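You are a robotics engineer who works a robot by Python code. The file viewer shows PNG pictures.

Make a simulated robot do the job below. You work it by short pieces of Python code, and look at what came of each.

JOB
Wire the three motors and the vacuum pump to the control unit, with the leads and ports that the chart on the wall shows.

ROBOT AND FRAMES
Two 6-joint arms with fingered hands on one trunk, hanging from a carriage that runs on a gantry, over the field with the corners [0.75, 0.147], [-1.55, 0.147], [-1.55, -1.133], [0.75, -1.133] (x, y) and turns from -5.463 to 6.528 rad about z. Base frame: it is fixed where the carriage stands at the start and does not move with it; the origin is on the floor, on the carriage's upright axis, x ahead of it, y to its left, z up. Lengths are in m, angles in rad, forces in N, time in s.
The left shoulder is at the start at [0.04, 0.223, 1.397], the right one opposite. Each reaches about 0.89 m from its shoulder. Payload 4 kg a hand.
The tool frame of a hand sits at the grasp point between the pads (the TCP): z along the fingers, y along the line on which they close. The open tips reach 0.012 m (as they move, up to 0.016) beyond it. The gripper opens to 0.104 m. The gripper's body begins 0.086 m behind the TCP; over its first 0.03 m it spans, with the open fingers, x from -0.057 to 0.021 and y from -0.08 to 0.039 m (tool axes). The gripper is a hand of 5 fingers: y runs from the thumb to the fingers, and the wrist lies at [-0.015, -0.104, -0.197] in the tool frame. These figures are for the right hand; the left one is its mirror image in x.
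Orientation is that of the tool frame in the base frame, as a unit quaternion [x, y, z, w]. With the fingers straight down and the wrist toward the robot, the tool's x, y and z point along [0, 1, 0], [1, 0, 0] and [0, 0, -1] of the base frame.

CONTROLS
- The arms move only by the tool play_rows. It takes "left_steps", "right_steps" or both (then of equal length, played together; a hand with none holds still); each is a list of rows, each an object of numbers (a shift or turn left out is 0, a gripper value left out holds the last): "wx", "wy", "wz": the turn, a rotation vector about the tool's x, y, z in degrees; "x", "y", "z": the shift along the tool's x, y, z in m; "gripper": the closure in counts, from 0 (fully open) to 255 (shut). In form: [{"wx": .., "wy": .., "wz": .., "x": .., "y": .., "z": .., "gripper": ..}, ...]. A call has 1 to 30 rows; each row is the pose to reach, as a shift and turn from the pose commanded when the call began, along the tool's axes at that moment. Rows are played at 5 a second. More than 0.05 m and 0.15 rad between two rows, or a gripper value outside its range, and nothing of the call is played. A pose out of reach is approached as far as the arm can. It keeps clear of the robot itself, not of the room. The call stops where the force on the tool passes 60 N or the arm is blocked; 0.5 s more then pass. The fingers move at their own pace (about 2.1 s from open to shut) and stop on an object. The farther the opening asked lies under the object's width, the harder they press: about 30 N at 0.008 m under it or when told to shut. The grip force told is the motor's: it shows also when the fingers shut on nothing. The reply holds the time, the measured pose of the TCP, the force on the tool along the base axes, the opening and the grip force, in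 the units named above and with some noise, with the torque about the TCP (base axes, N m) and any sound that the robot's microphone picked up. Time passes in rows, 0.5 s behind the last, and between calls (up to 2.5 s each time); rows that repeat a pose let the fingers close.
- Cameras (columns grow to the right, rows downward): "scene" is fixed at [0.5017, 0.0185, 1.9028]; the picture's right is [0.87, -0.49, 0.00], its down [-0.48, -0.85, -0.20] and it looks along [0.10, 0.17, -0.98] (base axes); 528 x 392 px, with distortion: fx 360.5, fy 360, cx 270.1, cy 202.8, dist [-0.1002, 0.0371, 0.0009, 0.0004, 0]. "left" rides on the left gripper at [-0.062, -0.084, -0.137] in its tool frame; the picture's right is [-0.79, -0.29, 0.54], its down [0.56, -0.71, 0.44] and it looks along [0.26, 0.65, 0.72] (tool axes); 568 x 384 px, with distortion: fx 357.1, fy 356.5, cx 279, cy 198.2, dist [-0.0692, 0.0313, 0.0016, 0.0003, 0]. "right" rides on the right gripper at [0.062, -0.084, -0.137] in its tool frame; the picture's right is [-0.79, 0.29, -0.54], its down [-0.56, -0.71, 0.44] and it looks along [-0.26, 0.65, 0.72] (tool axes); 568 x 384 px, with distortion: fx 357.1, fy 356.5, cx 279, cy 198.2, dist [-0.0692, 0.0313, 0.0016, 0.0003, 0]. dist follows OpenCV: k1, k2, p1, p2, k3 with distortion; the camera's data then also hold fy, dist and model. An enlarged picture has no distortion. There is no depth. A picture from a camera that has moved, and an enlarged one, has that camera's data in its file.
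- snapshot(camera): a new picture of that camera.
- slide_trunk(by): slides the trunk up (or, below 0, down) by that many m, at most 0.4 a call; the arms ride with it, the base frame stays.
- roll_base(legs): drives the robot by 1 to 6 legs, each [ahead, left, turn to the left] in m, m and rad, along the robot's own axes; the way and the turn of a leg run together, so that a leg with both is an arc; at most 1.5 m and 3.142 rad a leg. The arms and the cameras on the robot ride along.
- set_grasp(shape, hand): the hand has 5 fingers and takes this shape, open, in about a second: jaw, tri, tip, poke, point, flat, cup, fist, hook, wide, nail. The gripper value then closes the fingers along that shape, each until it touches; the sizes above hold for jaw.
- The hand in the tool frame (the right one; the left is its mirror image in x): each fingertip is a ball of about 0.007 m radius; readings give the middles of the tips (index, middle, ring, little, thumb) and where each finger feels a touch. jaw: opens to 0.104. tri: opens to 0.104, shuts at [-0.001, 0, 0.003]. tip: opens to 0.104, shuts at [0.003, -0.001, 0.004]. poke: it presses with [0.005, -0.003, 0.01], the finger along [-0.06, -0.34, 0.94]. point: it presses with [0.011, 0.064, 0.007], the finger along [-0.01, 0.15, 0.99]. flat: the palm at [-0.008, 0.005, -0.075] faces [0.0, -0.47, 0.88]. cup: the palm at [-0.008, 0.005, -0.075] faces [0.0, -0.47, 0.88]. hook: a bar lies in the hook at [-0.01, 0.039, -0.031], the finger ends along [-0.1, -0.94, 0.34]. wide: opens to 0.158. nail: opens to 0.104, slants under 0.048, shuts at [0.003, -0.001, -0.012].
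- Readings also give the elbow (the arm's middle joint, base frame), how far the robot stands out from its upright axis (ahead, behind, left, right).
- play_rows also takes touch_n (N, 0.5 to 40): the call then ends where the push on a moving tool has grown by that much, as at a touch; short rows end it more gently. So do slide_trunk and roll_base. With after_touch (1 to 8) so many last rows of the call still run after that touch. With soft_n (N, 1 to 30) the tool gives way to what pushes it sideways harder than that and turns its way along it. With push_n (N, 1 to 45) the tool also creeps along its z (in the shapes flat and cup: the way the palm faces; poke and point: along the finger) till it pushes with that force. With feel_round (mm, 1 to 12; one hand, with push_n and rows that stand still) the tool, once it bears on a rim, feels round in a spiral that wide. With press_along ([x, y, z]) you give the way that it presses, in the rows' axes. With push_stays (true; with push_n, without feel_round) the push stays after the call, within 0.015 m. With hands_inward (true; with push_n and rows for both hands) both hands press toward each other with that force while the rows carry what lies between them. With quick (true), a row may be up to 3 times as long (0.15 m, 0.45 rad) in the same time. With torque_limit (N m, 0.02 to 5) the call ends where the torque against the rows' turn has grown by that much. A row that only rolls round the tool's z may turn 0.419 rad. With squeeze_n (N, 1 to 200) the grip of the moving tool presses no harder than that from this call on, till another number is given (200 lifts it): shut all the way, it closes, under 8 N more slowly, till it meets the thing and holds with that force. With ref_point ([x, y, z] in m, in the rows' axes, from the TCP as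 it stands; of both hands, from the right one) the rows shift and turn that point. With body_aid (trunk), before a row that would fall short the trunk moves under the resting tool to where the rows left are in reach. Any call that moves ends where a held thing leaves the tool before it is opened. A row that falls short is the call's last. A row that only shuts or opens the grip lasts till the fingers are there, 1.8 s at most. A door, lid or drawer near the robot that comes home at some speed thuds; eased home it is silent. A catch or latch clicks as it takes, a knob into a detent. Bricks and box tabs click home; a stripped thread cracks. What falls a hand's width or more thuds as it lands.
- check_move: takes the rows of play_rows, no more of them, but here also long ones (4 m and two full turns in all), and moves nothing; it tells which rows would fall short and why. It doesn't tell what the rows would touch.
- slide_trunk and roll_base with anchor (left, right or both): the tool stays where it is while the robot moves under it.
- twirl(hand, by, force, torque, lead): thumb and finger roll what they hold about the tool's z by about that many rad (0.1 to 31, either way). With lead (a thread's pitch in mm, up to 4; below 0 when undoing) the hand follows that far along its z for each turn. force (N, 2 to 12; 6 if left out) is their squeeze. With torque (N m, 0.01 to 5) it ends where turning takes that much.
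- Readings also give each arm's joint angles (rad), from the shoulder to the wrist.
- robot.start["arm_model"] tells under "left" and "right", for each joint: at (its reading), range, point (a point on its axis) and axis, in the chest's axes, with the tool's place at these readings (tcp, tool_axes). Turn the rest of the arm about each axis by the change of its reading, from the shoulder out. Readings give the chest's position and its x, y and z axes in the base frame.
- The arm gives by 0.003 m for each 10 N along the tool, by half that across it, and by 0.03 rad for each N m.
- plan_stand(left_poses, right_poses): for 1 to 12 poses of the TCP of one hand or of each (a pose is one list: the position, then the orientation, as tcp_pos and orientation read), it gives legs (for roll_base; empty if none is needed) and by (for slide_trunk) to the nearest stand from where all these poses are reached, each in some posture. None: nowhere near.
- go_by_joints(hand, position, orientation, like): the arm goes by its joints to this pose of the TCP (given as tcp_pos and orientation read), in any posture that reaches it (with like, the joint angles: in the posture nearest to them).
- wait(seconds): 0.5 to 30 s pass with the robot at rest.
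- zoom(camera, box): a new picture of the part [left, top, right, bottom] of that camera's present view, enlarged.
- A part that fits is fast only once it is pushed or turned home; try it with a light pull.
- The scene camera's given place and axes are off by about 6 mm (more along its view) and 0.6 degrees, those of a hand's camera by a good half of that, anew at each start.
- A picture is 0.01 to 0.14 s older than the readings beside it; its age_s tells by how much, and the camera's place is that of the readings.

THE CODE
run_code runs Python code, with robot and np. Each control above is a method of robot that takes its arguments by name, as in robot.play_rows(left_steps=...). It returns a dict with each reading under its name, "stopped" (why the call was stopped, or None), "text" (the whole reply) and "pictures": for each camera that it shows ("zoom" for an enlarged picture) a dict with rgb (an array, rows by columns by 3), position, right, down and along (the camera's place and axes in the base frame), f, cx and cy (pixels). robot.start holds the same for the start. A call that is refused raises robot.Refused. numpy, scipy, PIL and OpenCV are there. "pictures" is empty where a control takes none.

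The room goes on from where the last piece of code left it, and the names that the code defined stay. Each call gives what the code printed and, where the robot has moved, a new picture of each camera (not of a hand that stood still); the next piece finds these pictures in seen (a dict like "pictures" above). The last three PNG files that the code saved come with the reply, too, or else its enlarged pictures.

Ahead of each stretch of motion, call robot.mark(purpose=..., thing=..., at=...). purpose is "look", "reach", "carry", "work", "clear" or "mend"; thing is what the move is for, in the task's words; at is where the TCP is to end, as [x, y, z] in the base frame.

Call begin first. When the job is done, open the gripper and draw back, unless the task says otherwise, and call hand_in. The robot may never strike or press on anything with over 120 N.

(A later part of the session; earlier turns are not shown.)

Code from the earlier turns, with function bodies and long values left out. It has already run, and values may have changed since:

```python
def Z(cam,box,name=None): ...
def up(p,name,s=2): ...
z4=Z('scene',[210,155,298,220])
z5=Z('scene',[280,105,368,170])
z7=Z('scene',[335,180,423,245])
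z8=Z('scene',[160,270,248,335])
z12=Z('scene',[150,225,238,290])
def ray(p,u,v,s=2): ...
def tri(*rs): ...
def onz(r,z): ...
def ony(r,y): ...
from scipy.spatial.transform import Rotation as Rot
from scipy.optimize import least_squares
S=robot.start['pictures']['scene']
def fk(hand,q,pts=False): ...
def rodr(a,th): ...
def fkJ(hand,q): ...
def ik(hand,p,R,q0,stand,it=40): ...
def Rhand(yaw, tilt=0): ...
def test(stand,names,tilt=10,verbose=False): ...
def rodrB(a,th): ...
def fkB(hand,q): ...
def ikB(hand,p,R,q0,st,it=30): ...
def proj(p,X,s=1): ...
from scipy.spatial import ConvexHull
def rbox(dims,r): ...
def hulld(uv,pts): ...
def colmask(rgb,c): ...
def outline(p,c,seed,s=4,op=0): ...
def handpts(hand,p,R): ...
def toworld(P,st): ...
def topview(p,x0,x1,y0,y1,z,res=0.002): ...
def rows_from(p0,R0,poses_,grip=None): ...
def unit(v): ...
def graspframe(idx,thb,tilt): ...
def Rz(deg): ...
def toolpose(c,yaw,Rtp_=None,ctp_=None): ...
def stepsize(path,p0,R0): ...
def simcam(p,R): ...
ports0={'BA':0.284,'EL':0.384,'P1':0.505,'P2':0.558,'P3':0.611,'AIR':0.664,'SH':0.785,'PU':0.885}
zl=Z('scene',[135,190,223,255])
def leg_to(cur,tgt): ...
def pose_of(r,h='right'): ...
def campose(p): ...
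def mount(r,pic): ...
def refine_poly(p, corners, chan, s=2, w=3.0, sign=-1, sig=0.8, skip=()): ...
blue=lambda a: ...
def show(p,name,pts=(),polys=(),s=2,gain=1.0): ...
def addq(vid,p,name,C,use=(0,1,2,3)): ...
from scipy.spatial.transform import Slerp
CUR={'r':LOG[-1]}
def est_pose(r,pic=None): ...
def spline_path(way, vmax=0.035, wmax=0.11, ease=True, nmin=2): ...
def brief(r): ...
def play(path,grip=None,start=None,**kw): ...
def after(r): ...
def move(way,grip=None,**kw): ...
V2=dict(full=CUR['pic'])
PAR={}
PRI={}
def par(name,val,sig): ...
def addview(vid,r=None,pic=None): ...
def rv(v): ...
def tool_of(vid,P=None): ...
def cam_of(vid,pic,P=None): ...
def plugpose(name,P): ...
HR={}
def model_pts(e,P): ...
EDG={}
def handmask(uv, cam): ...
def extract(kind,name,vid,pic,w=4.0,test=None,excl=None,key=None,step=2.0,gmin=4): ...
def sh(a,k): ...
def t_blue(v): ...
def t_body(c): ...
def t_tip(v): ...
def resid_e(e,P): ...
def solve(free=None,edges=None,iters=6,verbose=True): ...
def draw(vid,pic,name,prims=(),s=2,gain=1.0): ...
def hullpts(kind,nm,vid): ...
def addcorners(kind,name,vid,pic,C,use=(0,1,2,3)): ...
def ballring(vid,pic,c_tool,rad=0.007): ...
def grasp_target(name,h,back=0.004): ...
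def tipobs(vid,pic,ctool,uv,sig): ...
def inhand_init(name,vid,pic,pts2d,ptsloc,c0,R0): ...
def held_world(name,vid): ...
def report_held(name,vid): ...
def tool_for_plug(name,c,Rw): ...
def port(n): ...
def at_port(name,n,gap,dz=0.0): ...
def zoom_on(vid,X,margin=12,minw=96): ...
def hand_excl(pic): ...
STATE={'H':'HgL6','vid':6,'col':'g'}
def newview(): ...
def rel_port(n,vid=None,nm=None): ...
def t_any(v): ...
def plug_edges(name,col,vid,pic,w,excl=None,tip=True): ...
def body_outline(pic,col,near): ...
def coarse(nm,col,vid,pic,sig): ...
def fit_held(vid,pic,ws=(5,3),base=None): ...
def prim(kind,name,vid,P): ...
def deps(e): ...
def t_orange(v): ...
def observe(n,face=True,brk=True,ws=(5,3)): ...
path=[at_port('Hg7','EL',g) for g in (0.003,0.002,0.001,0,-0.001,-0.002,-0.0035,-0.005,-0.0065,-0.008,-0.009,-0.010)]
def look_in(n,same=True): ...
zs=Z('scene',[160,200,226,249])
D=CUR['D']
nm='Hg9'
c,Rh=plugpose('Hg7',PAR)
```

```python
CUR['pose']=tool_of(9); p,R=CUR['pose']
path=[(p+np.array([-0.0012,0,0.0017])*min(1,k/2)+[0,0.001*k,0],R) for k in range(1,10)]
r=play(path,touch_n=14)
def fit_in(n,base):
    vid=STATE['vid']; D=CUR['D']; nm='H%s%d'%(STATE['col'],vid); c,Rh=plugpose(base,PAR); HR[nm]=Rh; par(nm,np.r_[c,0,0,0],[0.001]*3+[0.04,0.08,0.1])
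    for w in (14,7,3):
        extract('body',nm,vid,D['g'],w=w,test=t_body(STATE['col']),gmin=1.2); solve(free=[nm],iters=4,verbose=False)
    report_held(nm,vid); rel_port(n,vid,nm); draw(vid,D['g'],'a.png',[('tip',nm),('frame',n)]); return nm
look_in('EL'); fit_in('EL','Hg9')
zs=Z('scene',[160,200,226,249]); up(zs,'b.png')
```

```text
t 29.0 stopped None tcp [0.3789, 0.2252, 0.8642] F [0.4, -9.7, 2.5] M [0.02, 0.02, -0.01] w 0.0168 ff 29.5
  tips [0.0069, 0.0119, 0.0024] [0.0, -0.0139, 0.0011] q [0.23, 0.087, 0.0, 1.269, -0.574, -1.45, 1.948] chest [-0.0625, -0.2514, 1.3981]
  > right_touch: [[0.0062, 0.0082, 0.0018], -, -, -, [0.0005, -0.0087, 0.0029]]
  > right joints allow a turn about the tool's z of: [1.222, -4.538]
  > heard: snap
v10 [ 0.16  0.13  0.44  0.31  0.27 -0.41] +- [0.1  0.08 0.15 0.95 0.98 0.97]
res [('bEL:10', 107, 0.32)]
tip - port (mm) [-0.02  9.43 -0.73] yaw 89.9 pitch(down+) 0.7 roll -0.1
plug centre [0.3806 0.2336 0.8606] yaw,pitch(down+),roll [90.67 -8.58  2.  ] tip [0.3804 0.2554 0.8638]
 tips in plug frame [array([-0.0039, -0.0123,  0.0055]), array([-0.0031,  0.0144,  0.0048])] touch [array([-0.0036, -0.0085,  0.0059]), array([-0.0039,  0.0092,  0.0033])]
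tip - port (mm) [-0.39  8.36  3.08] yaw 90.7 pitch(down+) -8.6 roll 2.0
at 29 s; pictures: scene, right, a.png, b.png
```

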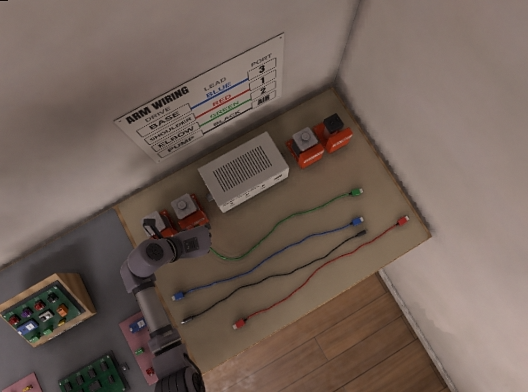

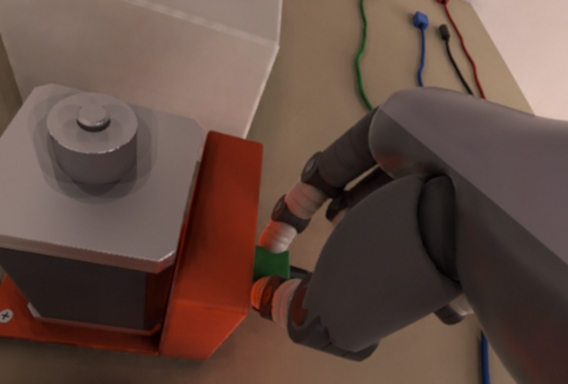

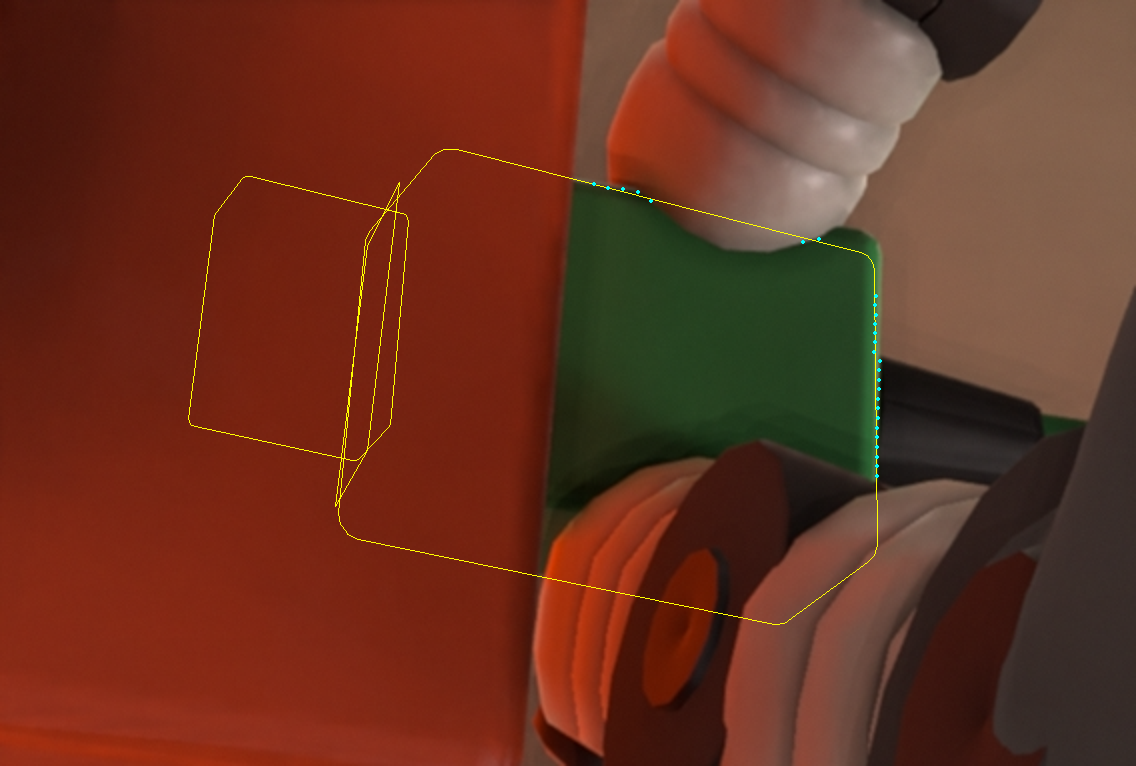

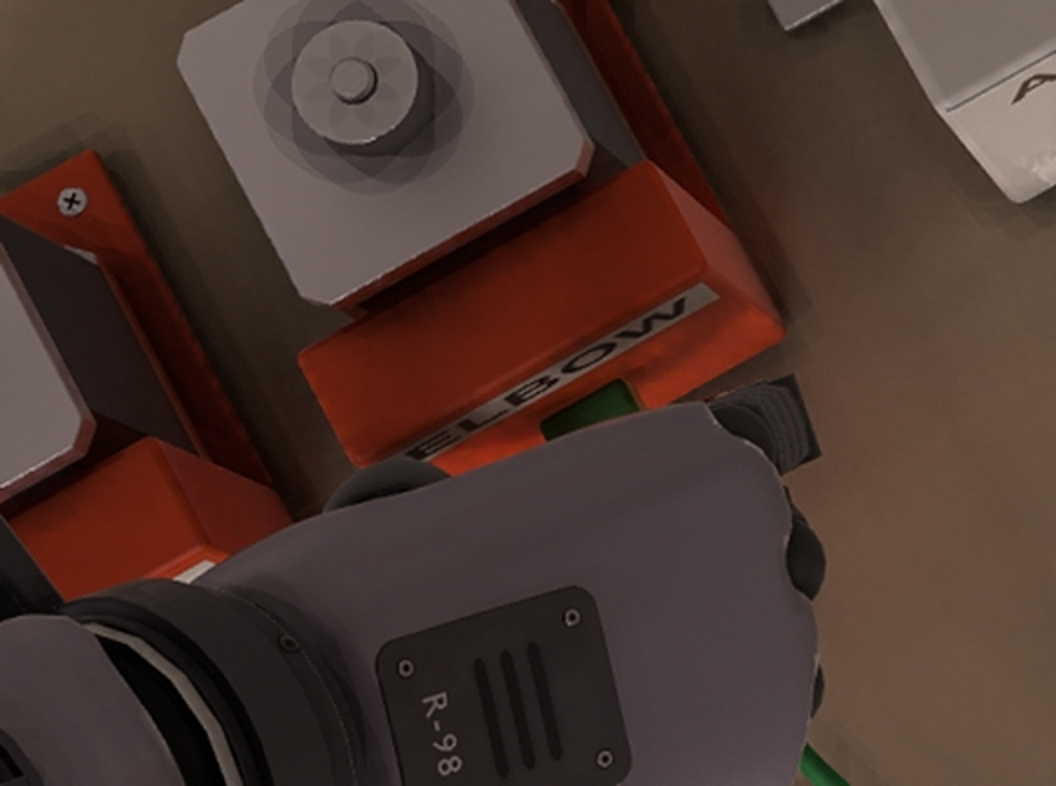

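```python
p,R=CUR['pose']
path=[(p+[0,-y_,0],R) for y_ in (0.0015,0.003,0.0045,0.0055,0.0065,0.0075,0.008,0.008,0.008)]
r=play(path,touch_n=12.5)
look_in('EL')
zs=Z('scene',[160,200,226,249]); up(zs,'b.png')
```

```text
t 30.9 stopped None tcp [0.3783, 0.2234, 0.8651] F [-0.6, 2.5, -2.6] M [-0.01, 0.0, 0.06] w 0.0168 ff 29.5
  tips [0.008, 0.0116, 0.0024] [0.0027, -0.014, 0.0019] q [0.211, 0.089, 0.0, 1.292, -0.571, -1.447, 1.946] chest [-0.0614, -0.2489, 1.3972]
  > right_mean force: [-0.64, 2.08, -2.24]
  > right_touch: [[0.0059, 0.0079, 0.0026], -, -, -, [0.002, -0.0102, 0.0022]]
  > right joints allow a turn about the tool's z of: [1.222, -4.538]
v11 [ 0.43 -0.09  0.35  0.46  0.17 -0.37] +- [0.1  0.08 0.14 0.96 0.98 0.97]
res [('bEL:11', 101, 0.27)]
tip - port (mm) [-0.94  7.29 -0.47] yaw 90.3 pitch(down+) 0.3 roll 0.0
at 31 s; pictures: scene, a.png, b.png
```

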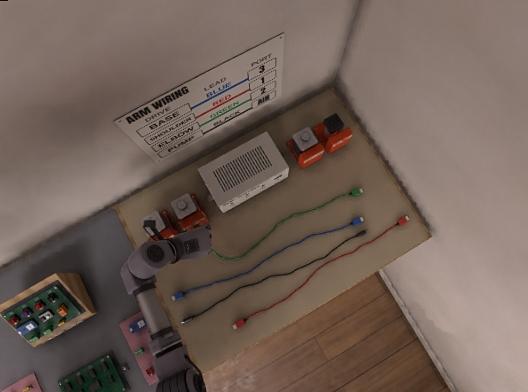

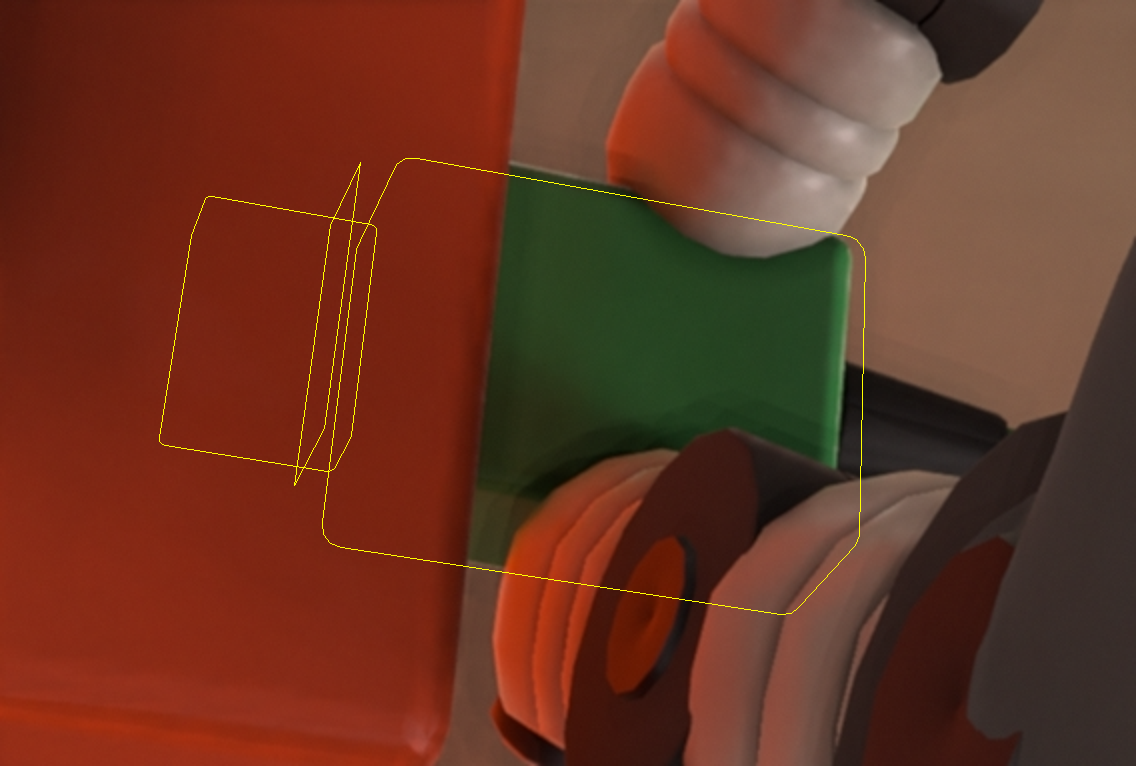

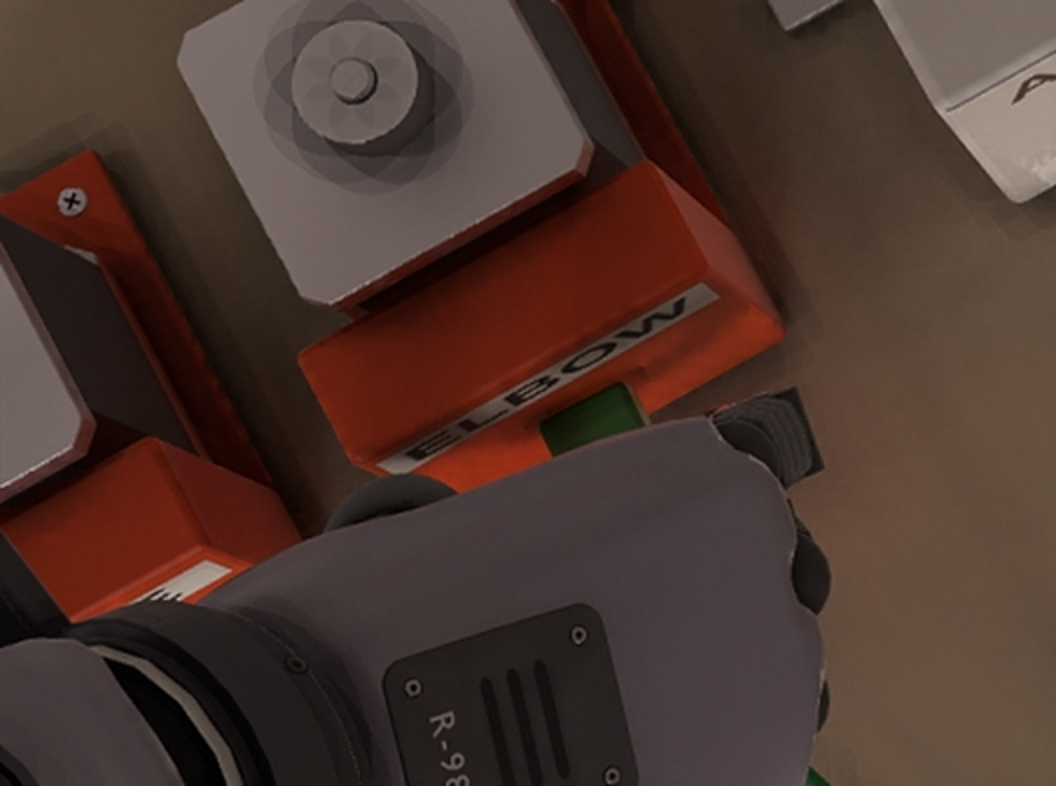

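```python
Y=PAR['Y'][0]; Zp=PAR['Zp'][0]; Zt=PAR['Zt'][0]
print('table back edge',onz(ray(cam_of(2,V2['top']),600,357),Zt),onz(ray(cam_of(2,V2['top']),30,275),Zt))
SC={'d':np.zeros(6)}
def scam(pic,d=None):
    d=SC['d'] if d is None else d; c=dict(pic); A=rv(d[3:])@np.c_[pic['right'],pic['down'],pic['along']]
    c['position']=np.array(pic['position'])+d[:3]; c['right'],c['down'],c['along']=A.T; return c
def labc(x): l=PAR['label']; return np.array([[x+a*l[0]/2,Y,Zp+l[2]+b*l[1]/2] for a,b in((-1,1),(1,1),(1,-1),(-1,-1))])
sBA=refine_poly(zl,[(213,677),(463,540),(477,548),(228,686)],blue,w=1.5); sEL=refine_poly(zl,[(585,469),(831,335),(841,344),(598,478)],blue,w=1.5)
sSH=refine_poly(z5,[(291,678),(521,552),(514,577),(286,700)],blue,w=1.5); sPU=refine_poly(z5,[(633,484),(861,359),(851,386),(625,510)],blue,w=1.5)
so=[(zl,(384,624),'BA'),(zl,(741,424),'EL'),(z4,(273,602),'P1'),(z4,(455,499),'P2'),(z4,(637,397),'P3'),(z4,(818,296),'AIR'),(z5,(390,664),'SH'),(z5,(720,480),'PU')]
nms=['P1','P2','P3','AIR','SH','PU']
cg,Rg=plugpose('TgL',PAR)
def f(v):
    d=v[:6]; xs=dict(zip(nms,v[6:])); xs['BA']=PAR['xBA'][0]; xs['EL']=PAR['xEL'][0]; r=[]
    for pic,uv,n in so: r+=list((proj(scam(pic,d),[xs[n],Y,Zp],2)[0]-uv)/2)
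    for pic,C,n in((zl,sBA,'BA'),(zl,sEL,'EL'),(z5,sSH,'SH'),(z5,sPU,'PU')): r+=list(((proj(scam(pic,d),labc(xs[n]))-C)/1.0).ravel())
    r+=list((proj(scam(z12,d),cg+[0,0,0.0055],2)[0]-(324,337))/2)
    r+=[(xs['PU']-xs['SH']-0.1)/0.0003]
    return np.r_[r,d[:3]/0.006,d[3:]/0.008]
s=least_squares(f,np.r_[np.zeros(6),[ports0[n] for n in nms]],x_scale=0.001); print(s.x,np.abs(s.fun).max(),s.fun[:16].round(1))
SC['d']=s.x[:6]
for n,x_ in zip(nms,s.x[6:]): par('x'+n,[x_],0.002)
def top_plug(pic,q):
    P=np.array([onz(ray(scam(pic),*a),Zt+0.011) for a in q]); return P.mean(0)
for n,pic,q in (('gR',z7,[(241,153)]),('bR',z7,[(253,494)]),('rR',z7,[(801,490)]),('bL',z8,[(236,308)]),('rL',z8,[(956,635)])): print(n,top_plug(pic,q))
print('right wall side',onz(ray(scam(S),430,237,s=1),Zt))
zs=Z('scene',[335,180,423,245]); up(zs,'a.png')
```

```text
table back edge [0.3883 0.4394 0.8211] [0.2409 0.4377 0.8211]
[ 0.0032 -0.0053  0.0039 -0.0003  0.0084 -0.0117  0.5029  0.5546  0.6067  0.6589  0.7808  0.8808] 1.4563686846018564 [-0.3 -0.1 -0.2 -0.5 -0.2 -0.3 -0.  -0.1 -0.1 -0.2 -0.2 -0.4 -0.4  0.2 -0.2 -0.7]
gR [0.848  0.0995 0.8321]
bR [0.8021 0.022  0.8321]
rR [ 0.9245 -0.0476  0.8321]
bL [0.2343 0.0955 0.8321]
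rL [ 0.3521 -0.0623  0.8321]
right wall side [ 0.9761 -0.1342  0.8211]
at 31 s; pictures: a.png
```

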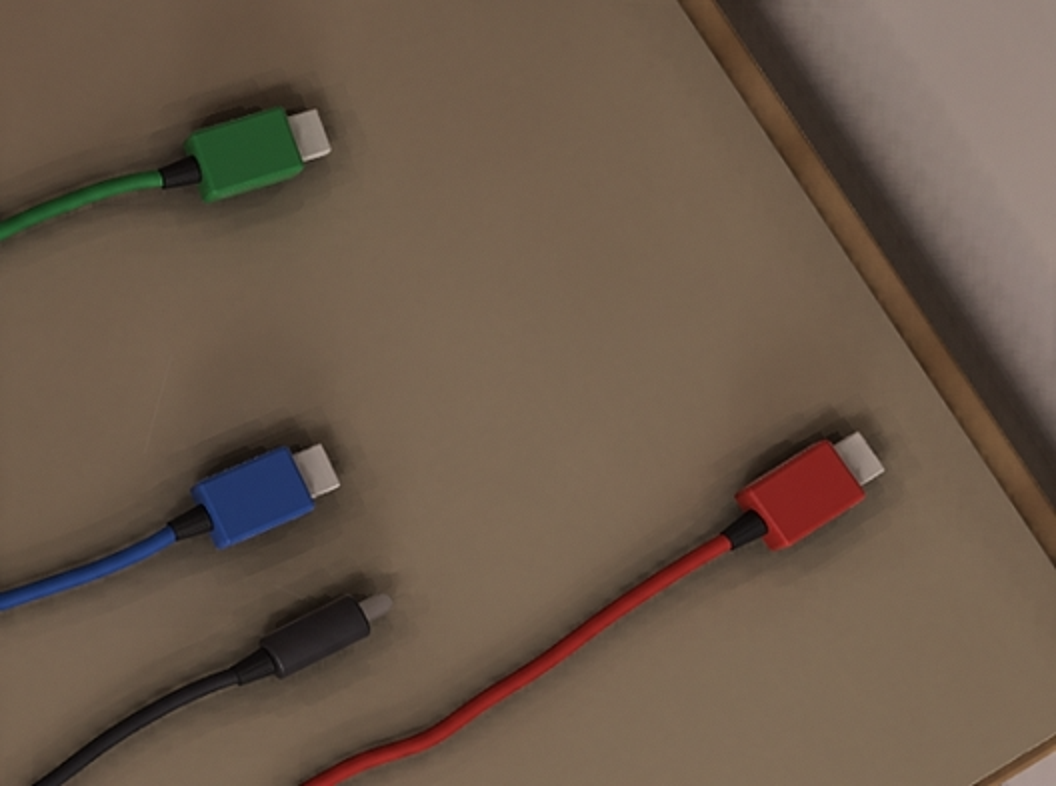

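```python
def scene_plug(nm,col,pic,c0,yaw0):
    cam=scam(pic); ol=body_outline(pic,col,proj(cam,[c0[0],c0[1],Zt+0.006])[0])
    def f(v):
        X=rbox(PAR['body'],0.0012)@rodr([0,0,1],v[2]).T+[v[0],v[1],Zt+0.0055]
        return hulld(proj(cam,X),ol)+0.4
    v=[c0[0],c0[1],np.radians(yaw0)]
    for fs in (8,2,0.7): v=least_squares(f,v,loss='cauchy',f_scale=fs,x_scale=[.001,.001,.05]).x
    par(nm,[v[0],v[1],v[2],0,0,0],[0.002,0.002,0.04,0.015,0.015,0.0002]); print(nm,v[:2],np.degrees(v[2]).round(1),np.median(np.abs(f(v))).round(2))
scene_plug('TgR','g',zs,[0.849,0.1],-14); scene_plug('TbR','b',zs,[0.802,0.022],-7); scene_plug('TrR','r',zs,[0.9245,-0.0476],2)
qLnow=np.array(CUR['r']['left_joint angles']); pl,Rl,Pl=fk('left',qLnow,True); Hl=handpts('left',pl,Rl)
def leftmax(G):
    n=np.c_[np.sin(G[:,2]),np.cos(G[:,2]),np.zeros(len(G))]
    return np.maximum((n@Hl.T).max(1),(n@Pl.T).max(1)+0.055)+G[:,1]
def score(G,tps):
    S_=[];Q_=[]
    for p,R in tps:
        ty=np.arctan2(R[1,1],R[0,1]); rel=(ty-G[:,2]+np.pi+0.9)%(2*np.pi)-np.pi-0.9
        qi=np.tile([0.2,0.3,0,1.3,0,-1.2,0.],(len(G),1)); qi[:,6]=np.clip(-rel,-2.8,2.8)
        r_=ikB('right',p,R,qi,G,it=25); S_.append(np.where(r_[1]<1e-3,np.minimum(r_[2],r_[3]*5),-1)); Q_.append(r_[0])
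    return np.array(S_),np.array(Q_)
G=np.array([[x,y,np.radians(h),z] for x in np.arange(0.0,0.33,0.03) for y in np.arange(-0.12,0.125,0.03) for h in (45,50,55,60,65,70,75,80) for z in (1.3,1.35,1.397)])
G=G[leftmax(G)<0.42]; print(len(G))
for tilt in (12,20):
    Rt,ct=graspframe([0.0068,0.0145,0.0042],[0,-0.015,0.003],tilt)
    for dy in (0,8):
        tp=[toolpose([0.845,0.101,z],np.degrees(PAR['TgR'][2])+dy,Rt,ct) for z in (0.83,0.87)]+[toolpose([0.5548,y_,0.865],90,Rt,ct) for y_ in (0.17,0.23)]
        S_,Q_=score(G,tp)
        for z in (1.3,1.35,1.397):
            for lab,s in (('grasp',S_[:2].min(0)),('both',S_.min(0))):
                ss=np.where(G[:,3]==z,s,-2); i=np.argmax(ss)
                print(tilt,dy,lab,G[i,:2],round(np.degrees(G[i,2])),z,round(ss[i],2),Q_[0,i].round(2),Q_[3,i].round(2))
```

```text
TgR [0.8502 0.0994] -14.1 0.59
TbR [0.803  0.0214] -7.8 0.45
TrR [ 0.9255 -0.0489] 1.1 0.4
1872
12 0 grasp [0.06 0.03] 80 1.3 0.03 [ 0.3   0.89  0.    0.72  0.5  -1.86  2.86] [-0.49  0.44  0.    2.23 -0.29 -1.7   1.87]
12 0 both [0.06 0.03] 80 1.3 0.03 [ 0.3   0.89  0.    0.72  0.5  -1.86  2.86] [-0.49  0.44  0.    2.23 -0.29 -1.7   1.87]
12 0 grasp [0.09 0.06] 70 1.35 0.07 [ 0.51  0.65  0.    0.56  0.17 -1.75  2.8 ] [-0.38  0.04  0.    2.06 -0.58 -1.44  1.55]
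12 0 both [0.09 0.06] 70 1.35 0.07 [ 0.51  0.65  0.    0.56  0.17 -1.75  2.8 ] [-0.38  0.04  0.    2.06 -0.58 -1.44  1.55]
12 0 grasp [0.18 0.03] 55 1.397 0.1 [ 0.71  0.24  0.    0.38 -0.18 -1.67  2.9 ] [-0.29 -0.4   0.    1.73 -1.06 -1.02  1.39]
12 0 both [0.12 0.06] 70 1.397 0.09 [ 0.47  0.58  0.    0.53  0.17 -1.67  2.86] [-0.41 -0.07  0.    1.92 -0.7  -1.27  1.61]
12 8 grasp [0.03 0.06] 80 1.3 0.13 [ 0.26  0.92  0.    0.66  0.46 -1.73  2.69] [-0.71  0.76  0.    2.27 -0.08 -1.61  2.19]
12 8 both [0.03 0.06] 75 1.3 0.09 [ 0.55  0.8   0.    0.45  0.18 -1.68  2.59] [-0.49  0.52  0.    2.21 -0.21 -1.64  1.86]
12 8 grasp [0.15 0.03] 50 1.35 0.13 [ 0.8   0.18  0.    0.39 -0.33 -1.69  2.73] [-0.19 -0.4   0.    1.81 -1.03 -1.09  1.16]
12 8 both [0.06 0.06] 80 1.35 0.13 [ 0.18  0.85  0.    0.7   0.48 -1.68  2.77] [-0.6   0.41  0.    2.13 -0.33 -1.51  1.96]
12 8 grasp [0.12 0.06] 65 1.397 0.17 [ 0.52  0.49  0.    0.54 -0.01 -1.64  2.74] [-0.35 -0.15  0.    1.88 -0.75 -1.22  1.51]
12 8 both [0.12 0.06] 65 1.397 0.17 [ 0.52  0.49  0.    0.54 -0.01 -1.64  2.74] [-0.35 -0.15  0.    1.88 -0.75 -1.22  1.51]
20 0 grasp [0.03 0.06] 75 1.3 0.12 [ 0.5   0.79  0.    0.52  0.18 -1.7   2.82] [-0.62  0.61  0.    2.24 -0.2  -1.47  2.07]
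20 0 both [0.06 0.06] 65 1.3 0.07 [ 0.64  0.58  0.    0.58 -0.05 -1.77  2.82] [-0.32  0.12  0.    2.17 -0.45 -1.45  1.51]
20 0 grasp [0.09 0.06] 65 1.35 0.11 [ 0.56  0.52  0.    0.59 -0.04 -1.72  2.89] [-0.38 -0.02  0.    2.05 -0.57 -1.26  1.54]
20 0 both [0.09 0.06] 65 1.35 0.11 [ 0.56  0.52  0.    0.59 -0.04 -1.72  2.89] [-0.38 -0.02  0.    2.05 -0.57 -1.26  1.54]
20 0 grasp [0.12 0.06] 65 1.397 0.05 [ 0.52  0.47  0.    0.53 -0.05 -1.63  2.95] [-0.42 -0.11  0.    1.91 -0.69 -1.09  1.61]
20 0 both [0.12 0.06] 65 1.397 0.05 [ 0.52  0.47  0.    0.53 -0.05 -1.63  2.95] [-0.42 -0.11  0.    1.91 -0.69 -1.09  1.61]
20 8 grasp [0.03 0.06] 70 1.3 0.16 [ 0.52  0.7   0.    0.62  0.04 -1.69  2.71] [-0.44  0.41  0.    2.19 -0.27 -1.47  1.79]
20 8 both [0.03 0.06] 70 1.3 0.16 [ 0.52  0.7   0.    0.62  0.04 -1.69  2.71] [-0.44  0.41  0.    2.19 -0.27 -1.47  1.79]
20 8 grasp [0.06 0.06] 70 1.35 0.2 [ 0.44  0.64  0.    0.63  0.05 -1.64  2.79] [-0.45  0.21  0.    2.07 -0.43 -1.32  1.74]
20 8 both [0.06 0.06] 70 1.35 0.2 [ 0.44  0.64  0.    0.63  0.05 -1.64  2.79] [-0.45  0.21  0.    2.07 -0.43 -1.32  1.74]
20 8 grasp [0.12 0.06] 65 1.397 0.13 [ 0.39  0.47  0.    0.72 -0.06 -1.65  2.87] [-0.42 -0.11  0.    1.91 -0.69 -1.09  1.61]
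20 8 both [0.12 0.06] 65 1.397 0.13 [ 0.39  0.47  0.    0.72 -0.06 -1.65  2.87] [-0.42 -0.11  0.    1.91 -0.69 -1.09  1.61]
at 31 s; pictures: none, as the robot has not moved
```

```python
TILT=15
Rtp,ctp=graspframe([0.0068,0.0145,0.0042],[0,-0.015,0.003],TILT)
stB=(0.12,0.055,np.radians(65),1.397)
print('left arm reaches y',leftmax(np.array([stB])))
def cur_stand():
    r=CUR['r']; a=r['chest axes']; c=r['chest position']; return (c[0],c[1],np.arctan2(a[0][1],a[0][0]),c[2])
def via_stand(pose,st_to,st_from):
    p,R=pose; A=rodr([0,0,1],st_from[2]-st_to[2])
    return A@(p-[st_to[0],st_to[1],0])+[st_from[0],st_from[1],0],A@R
def ikpath(path,stand=None,q=None,show_=True):
    stand=stand or cur_stand(); q=np.array(CUR['r']['right_joint angles']) if q is None else q; worst=[9,9,0]; 
    for p,R in path:
        q2,e,m_,sv=ik('right',p,R,q,stand); worst=[min(worst[0],m_),min(worst[1],sv),max(worst[2],e)]; q=q2
    if show_: print('ik: min margin %.2f min sv %.3f max err %.4f'%tuple(worst),'end q',q.round(2))
    return q
THB=np.array([-0.0066,-0.024,0.0108])
def grasp_pose(name,lift=0.0,back=0.004,dyaw=0):
    c,R=plugpose(name,PAR); yaw=np.degrees(PAR[name][2]); c=c-R[:,0]*back
    p,Rt_=toolpose(c,yaw+dyaw); p[2]=PAR['Zt'][0]+lift-(Rt_@THB)[2]; return p,Rt_
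for lift in (0,0.07): print(ik('right',*grasp_pose('TgR',lift,dyaw=8),[0.4,0.5,0,0.7,0,-1.6,2.7],stB))
p,R=CUR['pose']
hov=via_stand(grasp_pose('TgR',0.07,dyaw=8),stB,cur_stand()); print(hov[0])
w1=(p+[0,-0.004,0.022],R,0.012)
Rm=Slerp([0,1],Rot.from_matrix([R,hov[1]]))(0.2).as_matrix()
w2=(p+[0.03,-0.05,0.05],Rm)
path=spline_path([CUR['pose'],w1,w2,hov],wmax=0.125); print(len(path),stepsize(path,p,R)); ikpath(path)
print(robot.check_move(right_steps=rows_from(p,R,path))['text'])
# the hand's way during the drive
st=cur_stand(); lg=leg_to(st,stB); print(lg)
def stand_at(st,lg,s):
    th=lg[2]*s; d=np.array(lg[:2])*s
    if abs(th)>1e-6: d=np.array([[np.sin(th),-(1-np.cos(th))],[1-np.cos(th),np.sin(th)]])/th@d
    d=rodr([0,0,1],st[2])[:2,:2]@d; return (st[0]+d[0],st[1]+d[1],st[2]+th,st[3])
for s in (0.25,0.5,0.75,1): print(via_stand(hov,st,stand_at(st,lg,s))[0],leftmax(np.array([stand_at(st,lg,s)])))
```

```text
left arm reaches y [0.4136]
(array([ 0.4879,  0.4755,  0.    ,  0.5888, -0.0345, -1.6363,  2.7886]), np.float64(8.079538098313548e-05), np.float64(0.21332793698864583), np.float64(0.04274568101825712))
(array([ 0.3487,  0.5575,  0.    ,  1.0069,  0.0727, -1.9331,  2.7863]), np.float64(1.4049536525156944e-05), np.float64(0.07406219883470633), np.float64(0.07324933572972336))
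[0.5848 0.077  0.9027]
14 (np.float64(0.0308), 0.1222)
ik: min margin 0.01 min sv 0.073 max err 0.0001 end q [ 0.35  0.56  0.    1.01  0.07 -1.93  2.79]
every row is in reach
right fingertips at the last pose, as now bent (base frame): [[0.593, 0.065, 0.902], [0.561, 0.075, 0.956], [0.542, 0.076, 0.96], [0.525, 0.078, 0.961], [0.586, 0.09, 0.901]]
[0.34006680701714476, -0.10641543012914866, -0.4029246949199481]
[0.6479 0.0928 0.9027] [0.1889]
[0.7123 0.1022 0.9027] [0.2669]
[0.7773 0.1051 0.9027] [0.3366]
[0.8423 0.1014 0.9027] [0.4136]
at 31 s; pictures: scene
```

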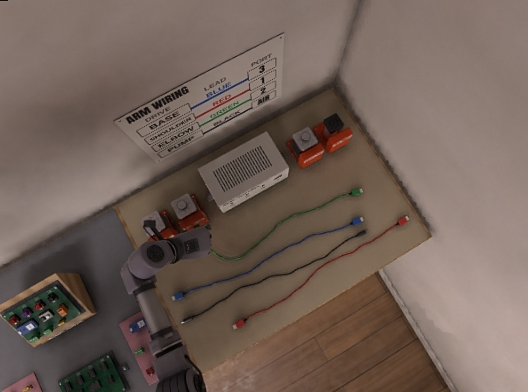

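```python
def fkw(hand,q,stand):
    p,R=fk(hand,q); A=rodr([0,0,1],stand[2]); return A@p+[stand[0],stand[1],stand[3]],A@R
def jway(a,b,qa,qb,stand,ss):
    return [fkw('right',qa+(qb-qa)*s,stand) for s in ss]
st=cur_stand(); p,R=CUR['pose']
hov=via_stand(grasp_pose('TgR',0.055,dyaw=8),stB,st)
w1=(p+[0,-0.004,0.022],R,0.012)
qa=ikpath([w1[:2]],show_=False); qb=ik('right',*hov,[0.4,0.5,0,0.9,0,-1.8,2.7],st)[0]
mids=[(a+[0,-0.03*np.sin(np.pi*s),0.012*np.sin(np.pi*s)],b) for (a,b),s in zip(jway(w1,hov,qa,qb,st,(0.25,0.5,0.75)),(0.25,0.5,0.75))]
path=[(p,R)]+spline_path([CUR['pose'],w1]+mids+[hov],wmax=0.125); print(len(path),stepsize(path,p,R)); ikpath(path)
print(np.array([a for a,b in path]).round(3))
qT2=qLnow.copy(); qT2[0]=-0.53
pl0,Rl0=fkw('left',qLnow,st); n=len(path)
pathL=[fkw('left',qLnow+(qT2-qLnow)*s,st) for s in np.linspace(0,1,n)]
rowsL=rows_from(pl0,Rl0,pathL); rowsR=rows_from(p,R,path,[180]*n)
print(robot.check_move(left_steps=rowsL,right_steps=rowsR)['text'])
```

```text
15 (np.float64(0.0363), 0.1227)
ik: min margin 0.13 min sv 0.069 max err 0.0001 end q [ 0.37  0.54  0.    0.94  0.05 -1.88  2.79]
[[0.379 0.223 0.866]
 [0.379 0.223 0.877]
 [0.379 0.221 0.886]
 [0.38  0.217 0.888]
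 [0.399 0.201 0.884]
 [0.427 0.178 0.88 ]
 [0.45  0.16  0.879]
 [0.472 0.143 0.878]
 [0.494 0.129 0.878]
 [0.514 0.116 0.879]
 [0.533 0.105 0.88 ]
 [0.549 0.096 0.881]
 [0.563 0.088 0.883]
 [0.575 0.082 0.885]
 [0.585 0.077 0.888]]
every row is in reach
left fingertips at the last pose, as now bent (base frame): [[-0.03, -0.022, 1.191], [-0.023, -0.017, 1.172], [-0.02, -0.009, 1.152], [-0.029, 0.004, 1.127], [-0.086, -0.111, 1.137]]
right fingertips at the last pose, as now bent (base frame): [[0.593, 0.065, 0.887], [0.56, 0.075, 0.941], [0.542, 0.076, 0.945], [0.525, 0.078, 0.946], [0.586, 0.09, 0.886]]
at 31 s; pictures: scene
```

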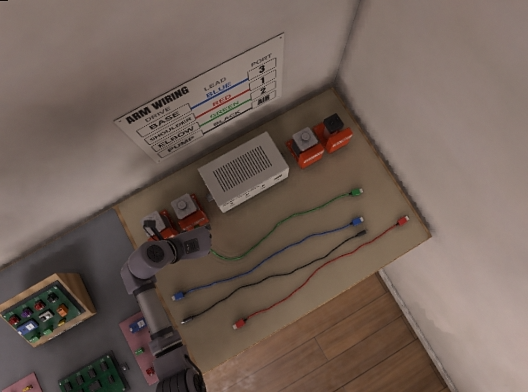

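```python
w1=(p+[0,-0.004,0.025],R,0.013)
mids=[(a+[0,-0.025*np.sin(np.pi*s),dz],b) for (a,b),s,dz in zip(jway(w1,hov,qa,qb,st,(0.25,0.5,0.75)),(0.25,0.5,0.75),(0.022,0.02,0.011))]
path=[(p,R)]+spline_path([CUR['pose'],w1]+mids+[hov],wmax=0.125); print(len(path),stepsize(path,p,R)); ikpath(path)
n=len(path); pathL=[fkw('left',qLnow+(qT2-qLnow)*s,st) for s in np.r_[0,np.linspace(0,1,n-1)]]
robot.mark(purpose="clear",thing="green lead's plug in the ELBOW port",at=w1[0].round(3).tolist())
r=robot.play_rows(left_steps=rows_from(pl0,Rl0,pathL),right_steps=rows_from(p,R,path,[180]*n)); after(r)
zs2=Z('scene',[160,200,226,249]); up(zs2,'b.png')
print(r['left_joint angles'],r['stands out'])
```

```text
15 (np.float64(0.0354), 0.1236)
ik: min margin 0.13 min sv 0.069 max err 0.0002 end q [ 0.37  0.54  0.    0.94  0.05 -1.88  2.79]
t 35.2 stopped None tcp [0.5843, 0.0754, 0.8877] F [-0.2, 0.1, 0.1] M [0.0, 0.0, -0.01] w 0.0304 ff 0.1
  tips [0.0074, 0.0218, 0.0039] [0.0001, -0.0242, 0.0031] q [0.363, 0.543, 0.0, 0.946, 0.061, -1.885, 2.791] chest [-0.0613, -0.2491, 1.3972]
  > right joints allow a turn about the tool's z of: [0.175, -3.142]
[-0.532, 0.058, 0.0, 2.382, 1.904, -1.395, -0.005] [0.503, 0.169, 0.292, 0.663]
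at 35 s; pictures: scene, right, left, b.png
```

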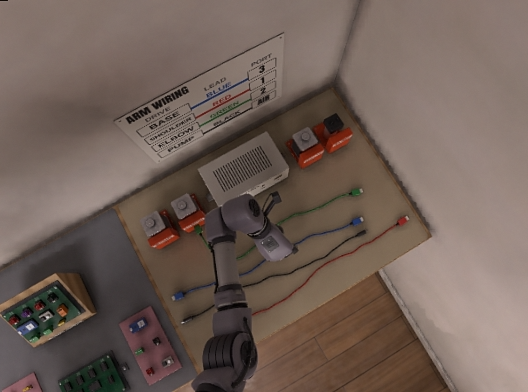

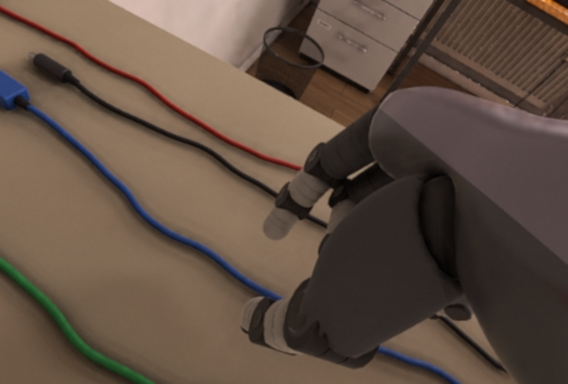

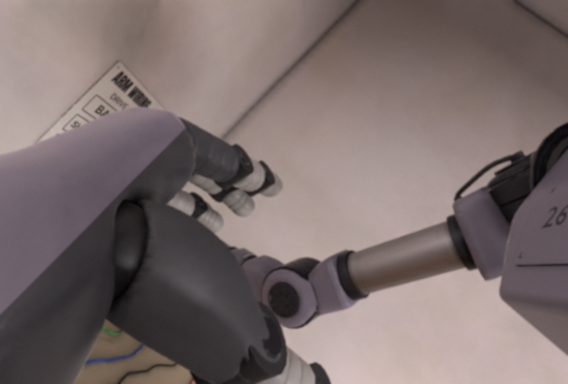

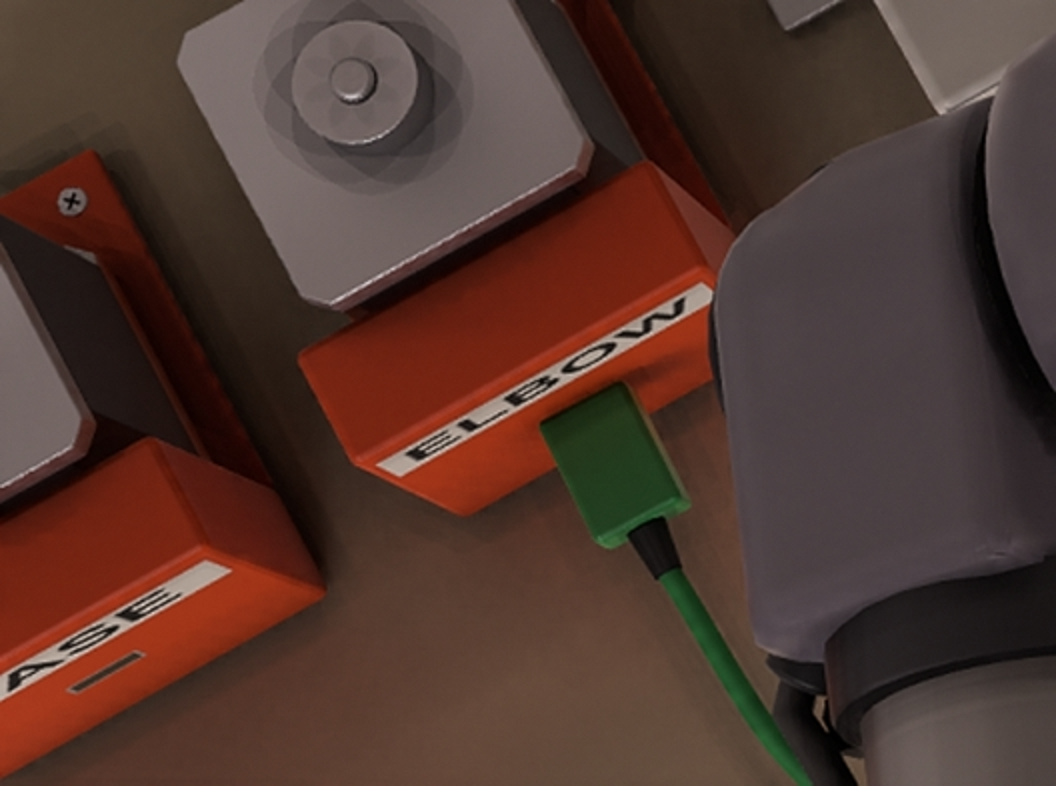

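```python
def seat_check(n,col,pic,name=None):
    cam=scam(pic); P0=port(n); ol=body_outline(pic,col,proj(cam,P0+[0,-0.013,0])[0])
    def uv(v): return proj(cam,rbox(PAR['body'],0.0012)@Rz(90+v[2]).T+P0+[v[0],-0.013+v[1],0])
    v=[0,0,0]
    for fs in (4,1): v=least_squares(lambda v:hulld(uv(v),ol)+0.4,v,loss='cauchy',f_scale=fs,x_scale=[.001,.001,2]).x
    print(n,'dx %.2f mm, gap to face %.2f mm, yaw %.1f'%(v[0]*1000,-v[1]*1000,v[2]))
    if name:
        U=uv([0,0,0]); show(pic,name,polys=[U[ConvexHull(U).vertices]])
seat_check('EL','g',zs2)
robot.mark(purpose="reach",thing="right plug of the green lead",at=grasp_pose('TgR',0,dyaw=8)[0].round(3).tolist())
r=robot.roll_base(legs=[leg_to(cur_stand(),stB)]); after(r); print(cur_stand())
def look_plug(nm,col,show_=True):
    vid=newview(); pic=zoom_on(vid,np.vstack([hullpts('body',nm,vid),hullpts('tip',nm,vid)]),margin=15); CUR['D']={'g':pic}
    coarse(nm,col,vid,pic,np.array([0.003,0.003,0.06,0.01,0.01,0.0002]))
    PRI[nm]=(PAR[nm].copy(),np.array([0.003,0.003,0.06,0.015,0.015,0.0002])); PRI[nm][0][3:]=0
    for w in (5,3):
        plug_edges(nm,col,vid,pic,w); solve(free=[nm],iters=4,verbose=w==3)
    CUR['pose']=tool_of(vid); draw(vid,pic,'a.png'); print('yaw',np.degrees(PAR[nm][2]))
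look_plug('TgR','g')
```

```text
EL dx -1.48 mm, gap to face 0.59 mm, yaw 3.0
t 37.8 stopped None tcp [0.8417, 0.1038, 0.888] F [0.0, 0.2, 0.1] M [-0.02, 0.02, 0.0] w 0.0304 ff 0.1
  tips [0.0074, 0.0218, 0.0039] [0.0001, -0.0242, 0.0031] q [0.365, 0.541, 0.0, 0.944, 0.058, -1.883, 2.789] chest [0.1196, 0.0532, 1.3971]
(0.1196, 0.0532, np.float64(1.1383256902101442), 1.3971)
TgR [ 850.34   98.43 -237.87    7.47    5.37    0.19] +- [ 0.05  0.08  5.23 13.95 11.38  0.18]
res [('bTgR:12', 89, 1.56), ('tTgR:12', 81, 0.23)]
yaw -13.628773106777404
at 38 s; pictures: scene, right, left, a.png
```

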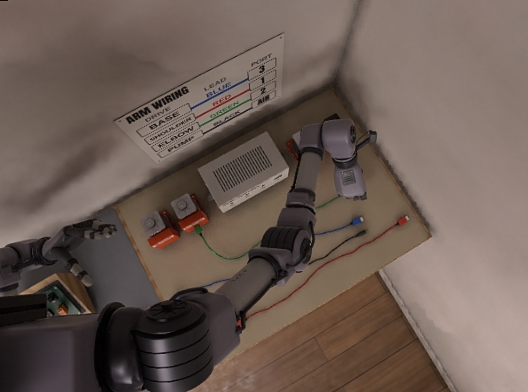

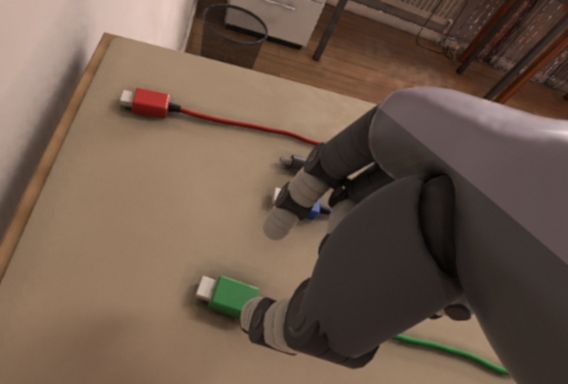

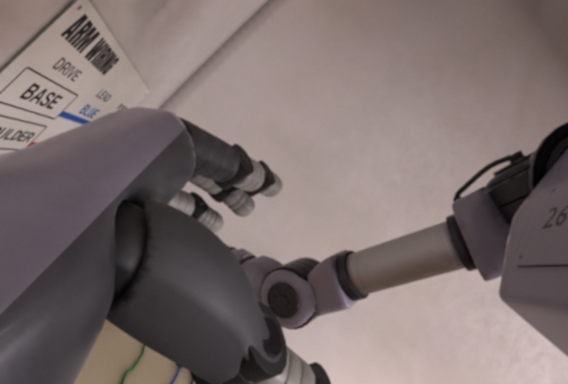

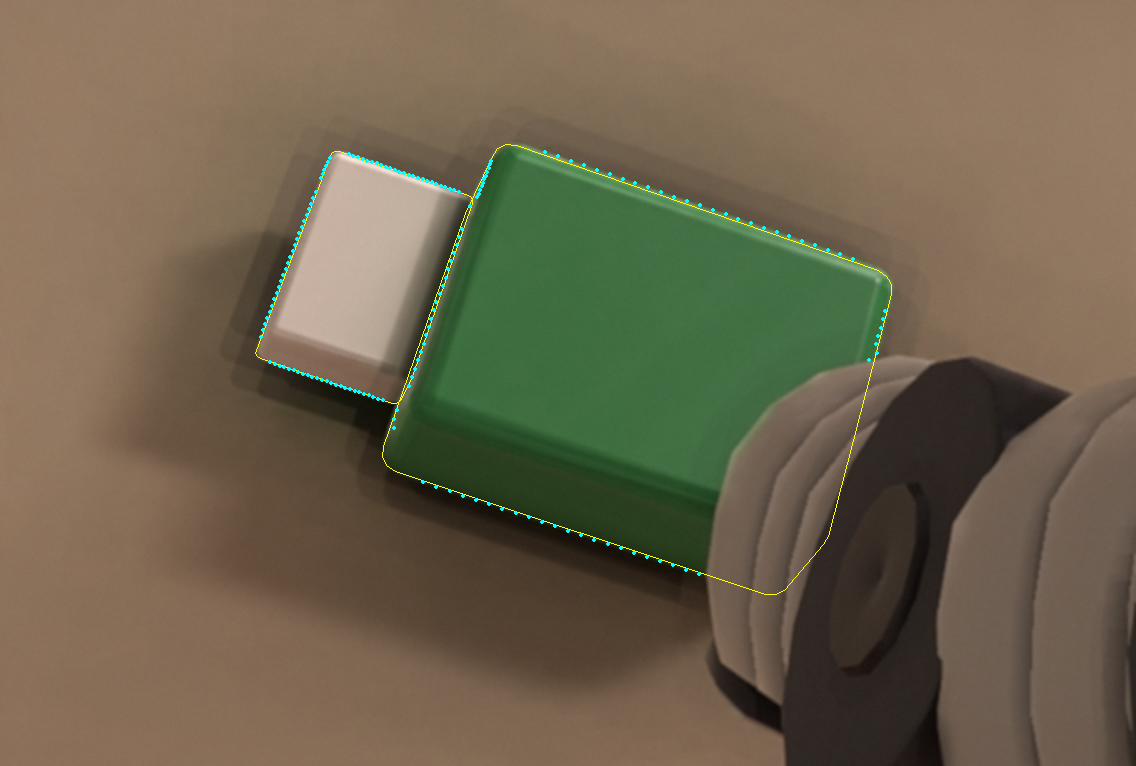

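```python
def descend(nm,dyaw=0,back=0.004,lift=-0.001,grip=182):
    way=[grasp_pose(nm,0.016,back,dyaw)+(0.016,),grasp_pose(nm,0.004,back,dyaw)+(0.008,),grasp_pose(nm,lift,back,dyaw)+(0.0035,)]
    path=spline_path([CUR['pose']]+way,ease=False); ikpath(path)
    return play(path,grip)
def check_pinch(nm,col):
    c0=PAR[nm].copy(); vid=newview(); pic=Z('right',[195,215,315,305]); CUR['D']={'g':pic}
    PRI[nm]=(PAR[nm].copy(),np.array([0.0002,0.0002,0.03,0.015,0.015,0.0001]))
    coarse(nm,col,vid,pic,np.array([0.003,0.003,0.06,0.01,0.01,0.0002]))
    PRI[nm]=(PAR[nm].copy(),np.array([0.003,0.003,0.06,0.015,0.015,0.0002])); PRI[nm][0][3:]=0
    for w in (5,3):
        plug_edges(nm,col,vid,pic,w); solve(free=[nm],iters=4,verbose=False)
    CUR['pose']=tool_of(vid); p,R=CUR['pose']; c,Rp=plugpose(nm,PAR)
    T=[Rp.T@(p+R@np.array(CUR['r']['right_fingertips'][i])-c) for i in (0,4)]
    print('plug moved by',((PAR[nm]-c0)[:2]*1000).round(1),'tips in plug frame',T,'thumb corner above table %.1f mm'%(1000*((p+R@THB)[2]-PAR['Zt'][0])))
    draw(vid,pic,'a.png'); return (T[0]+T[1])/2,Rp
r=descend('TgR',dyaw=8)
mid,Rp=check_pinch('TgR','g')
```

```text
ik: min margin 0.19 min sv 0.043 max err 0.0001 end q [ 0.48  0.48  0.    0.59 -0.03 -1.63  2.78]
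t 39.4 stopped None tcp [0.8419, 0.1017, 0.8314] F [-1.3, -0.8, 3.2] M [0.07, -0.01, 0.04] w 0.0297 ff 0.1
  tips [0.0074, 0.0218, 0.0039] [-0.0007, -0.022, 0.0027] q [0.469, 0.482, 0.0, 0.613, -0.023, -1.639, 2.782] chest [0.1198, 0.0535, 1.3971]
  > right_touch: [-, -, -, -, [-0.0055, -0.0234, 0.0111]]
  > right joints allow a turn about the tool's z of: [0.349, -2.793]
plug moved by [-0.2 -0.1] tips in plug frame [array([-0.0022, -0.0213,  0.0037]), array([-0.0064,  0.0231,  0.003 ])] thumb corner above table -0.7 mm
at 39 s; pictures: scene, right, a.png
```

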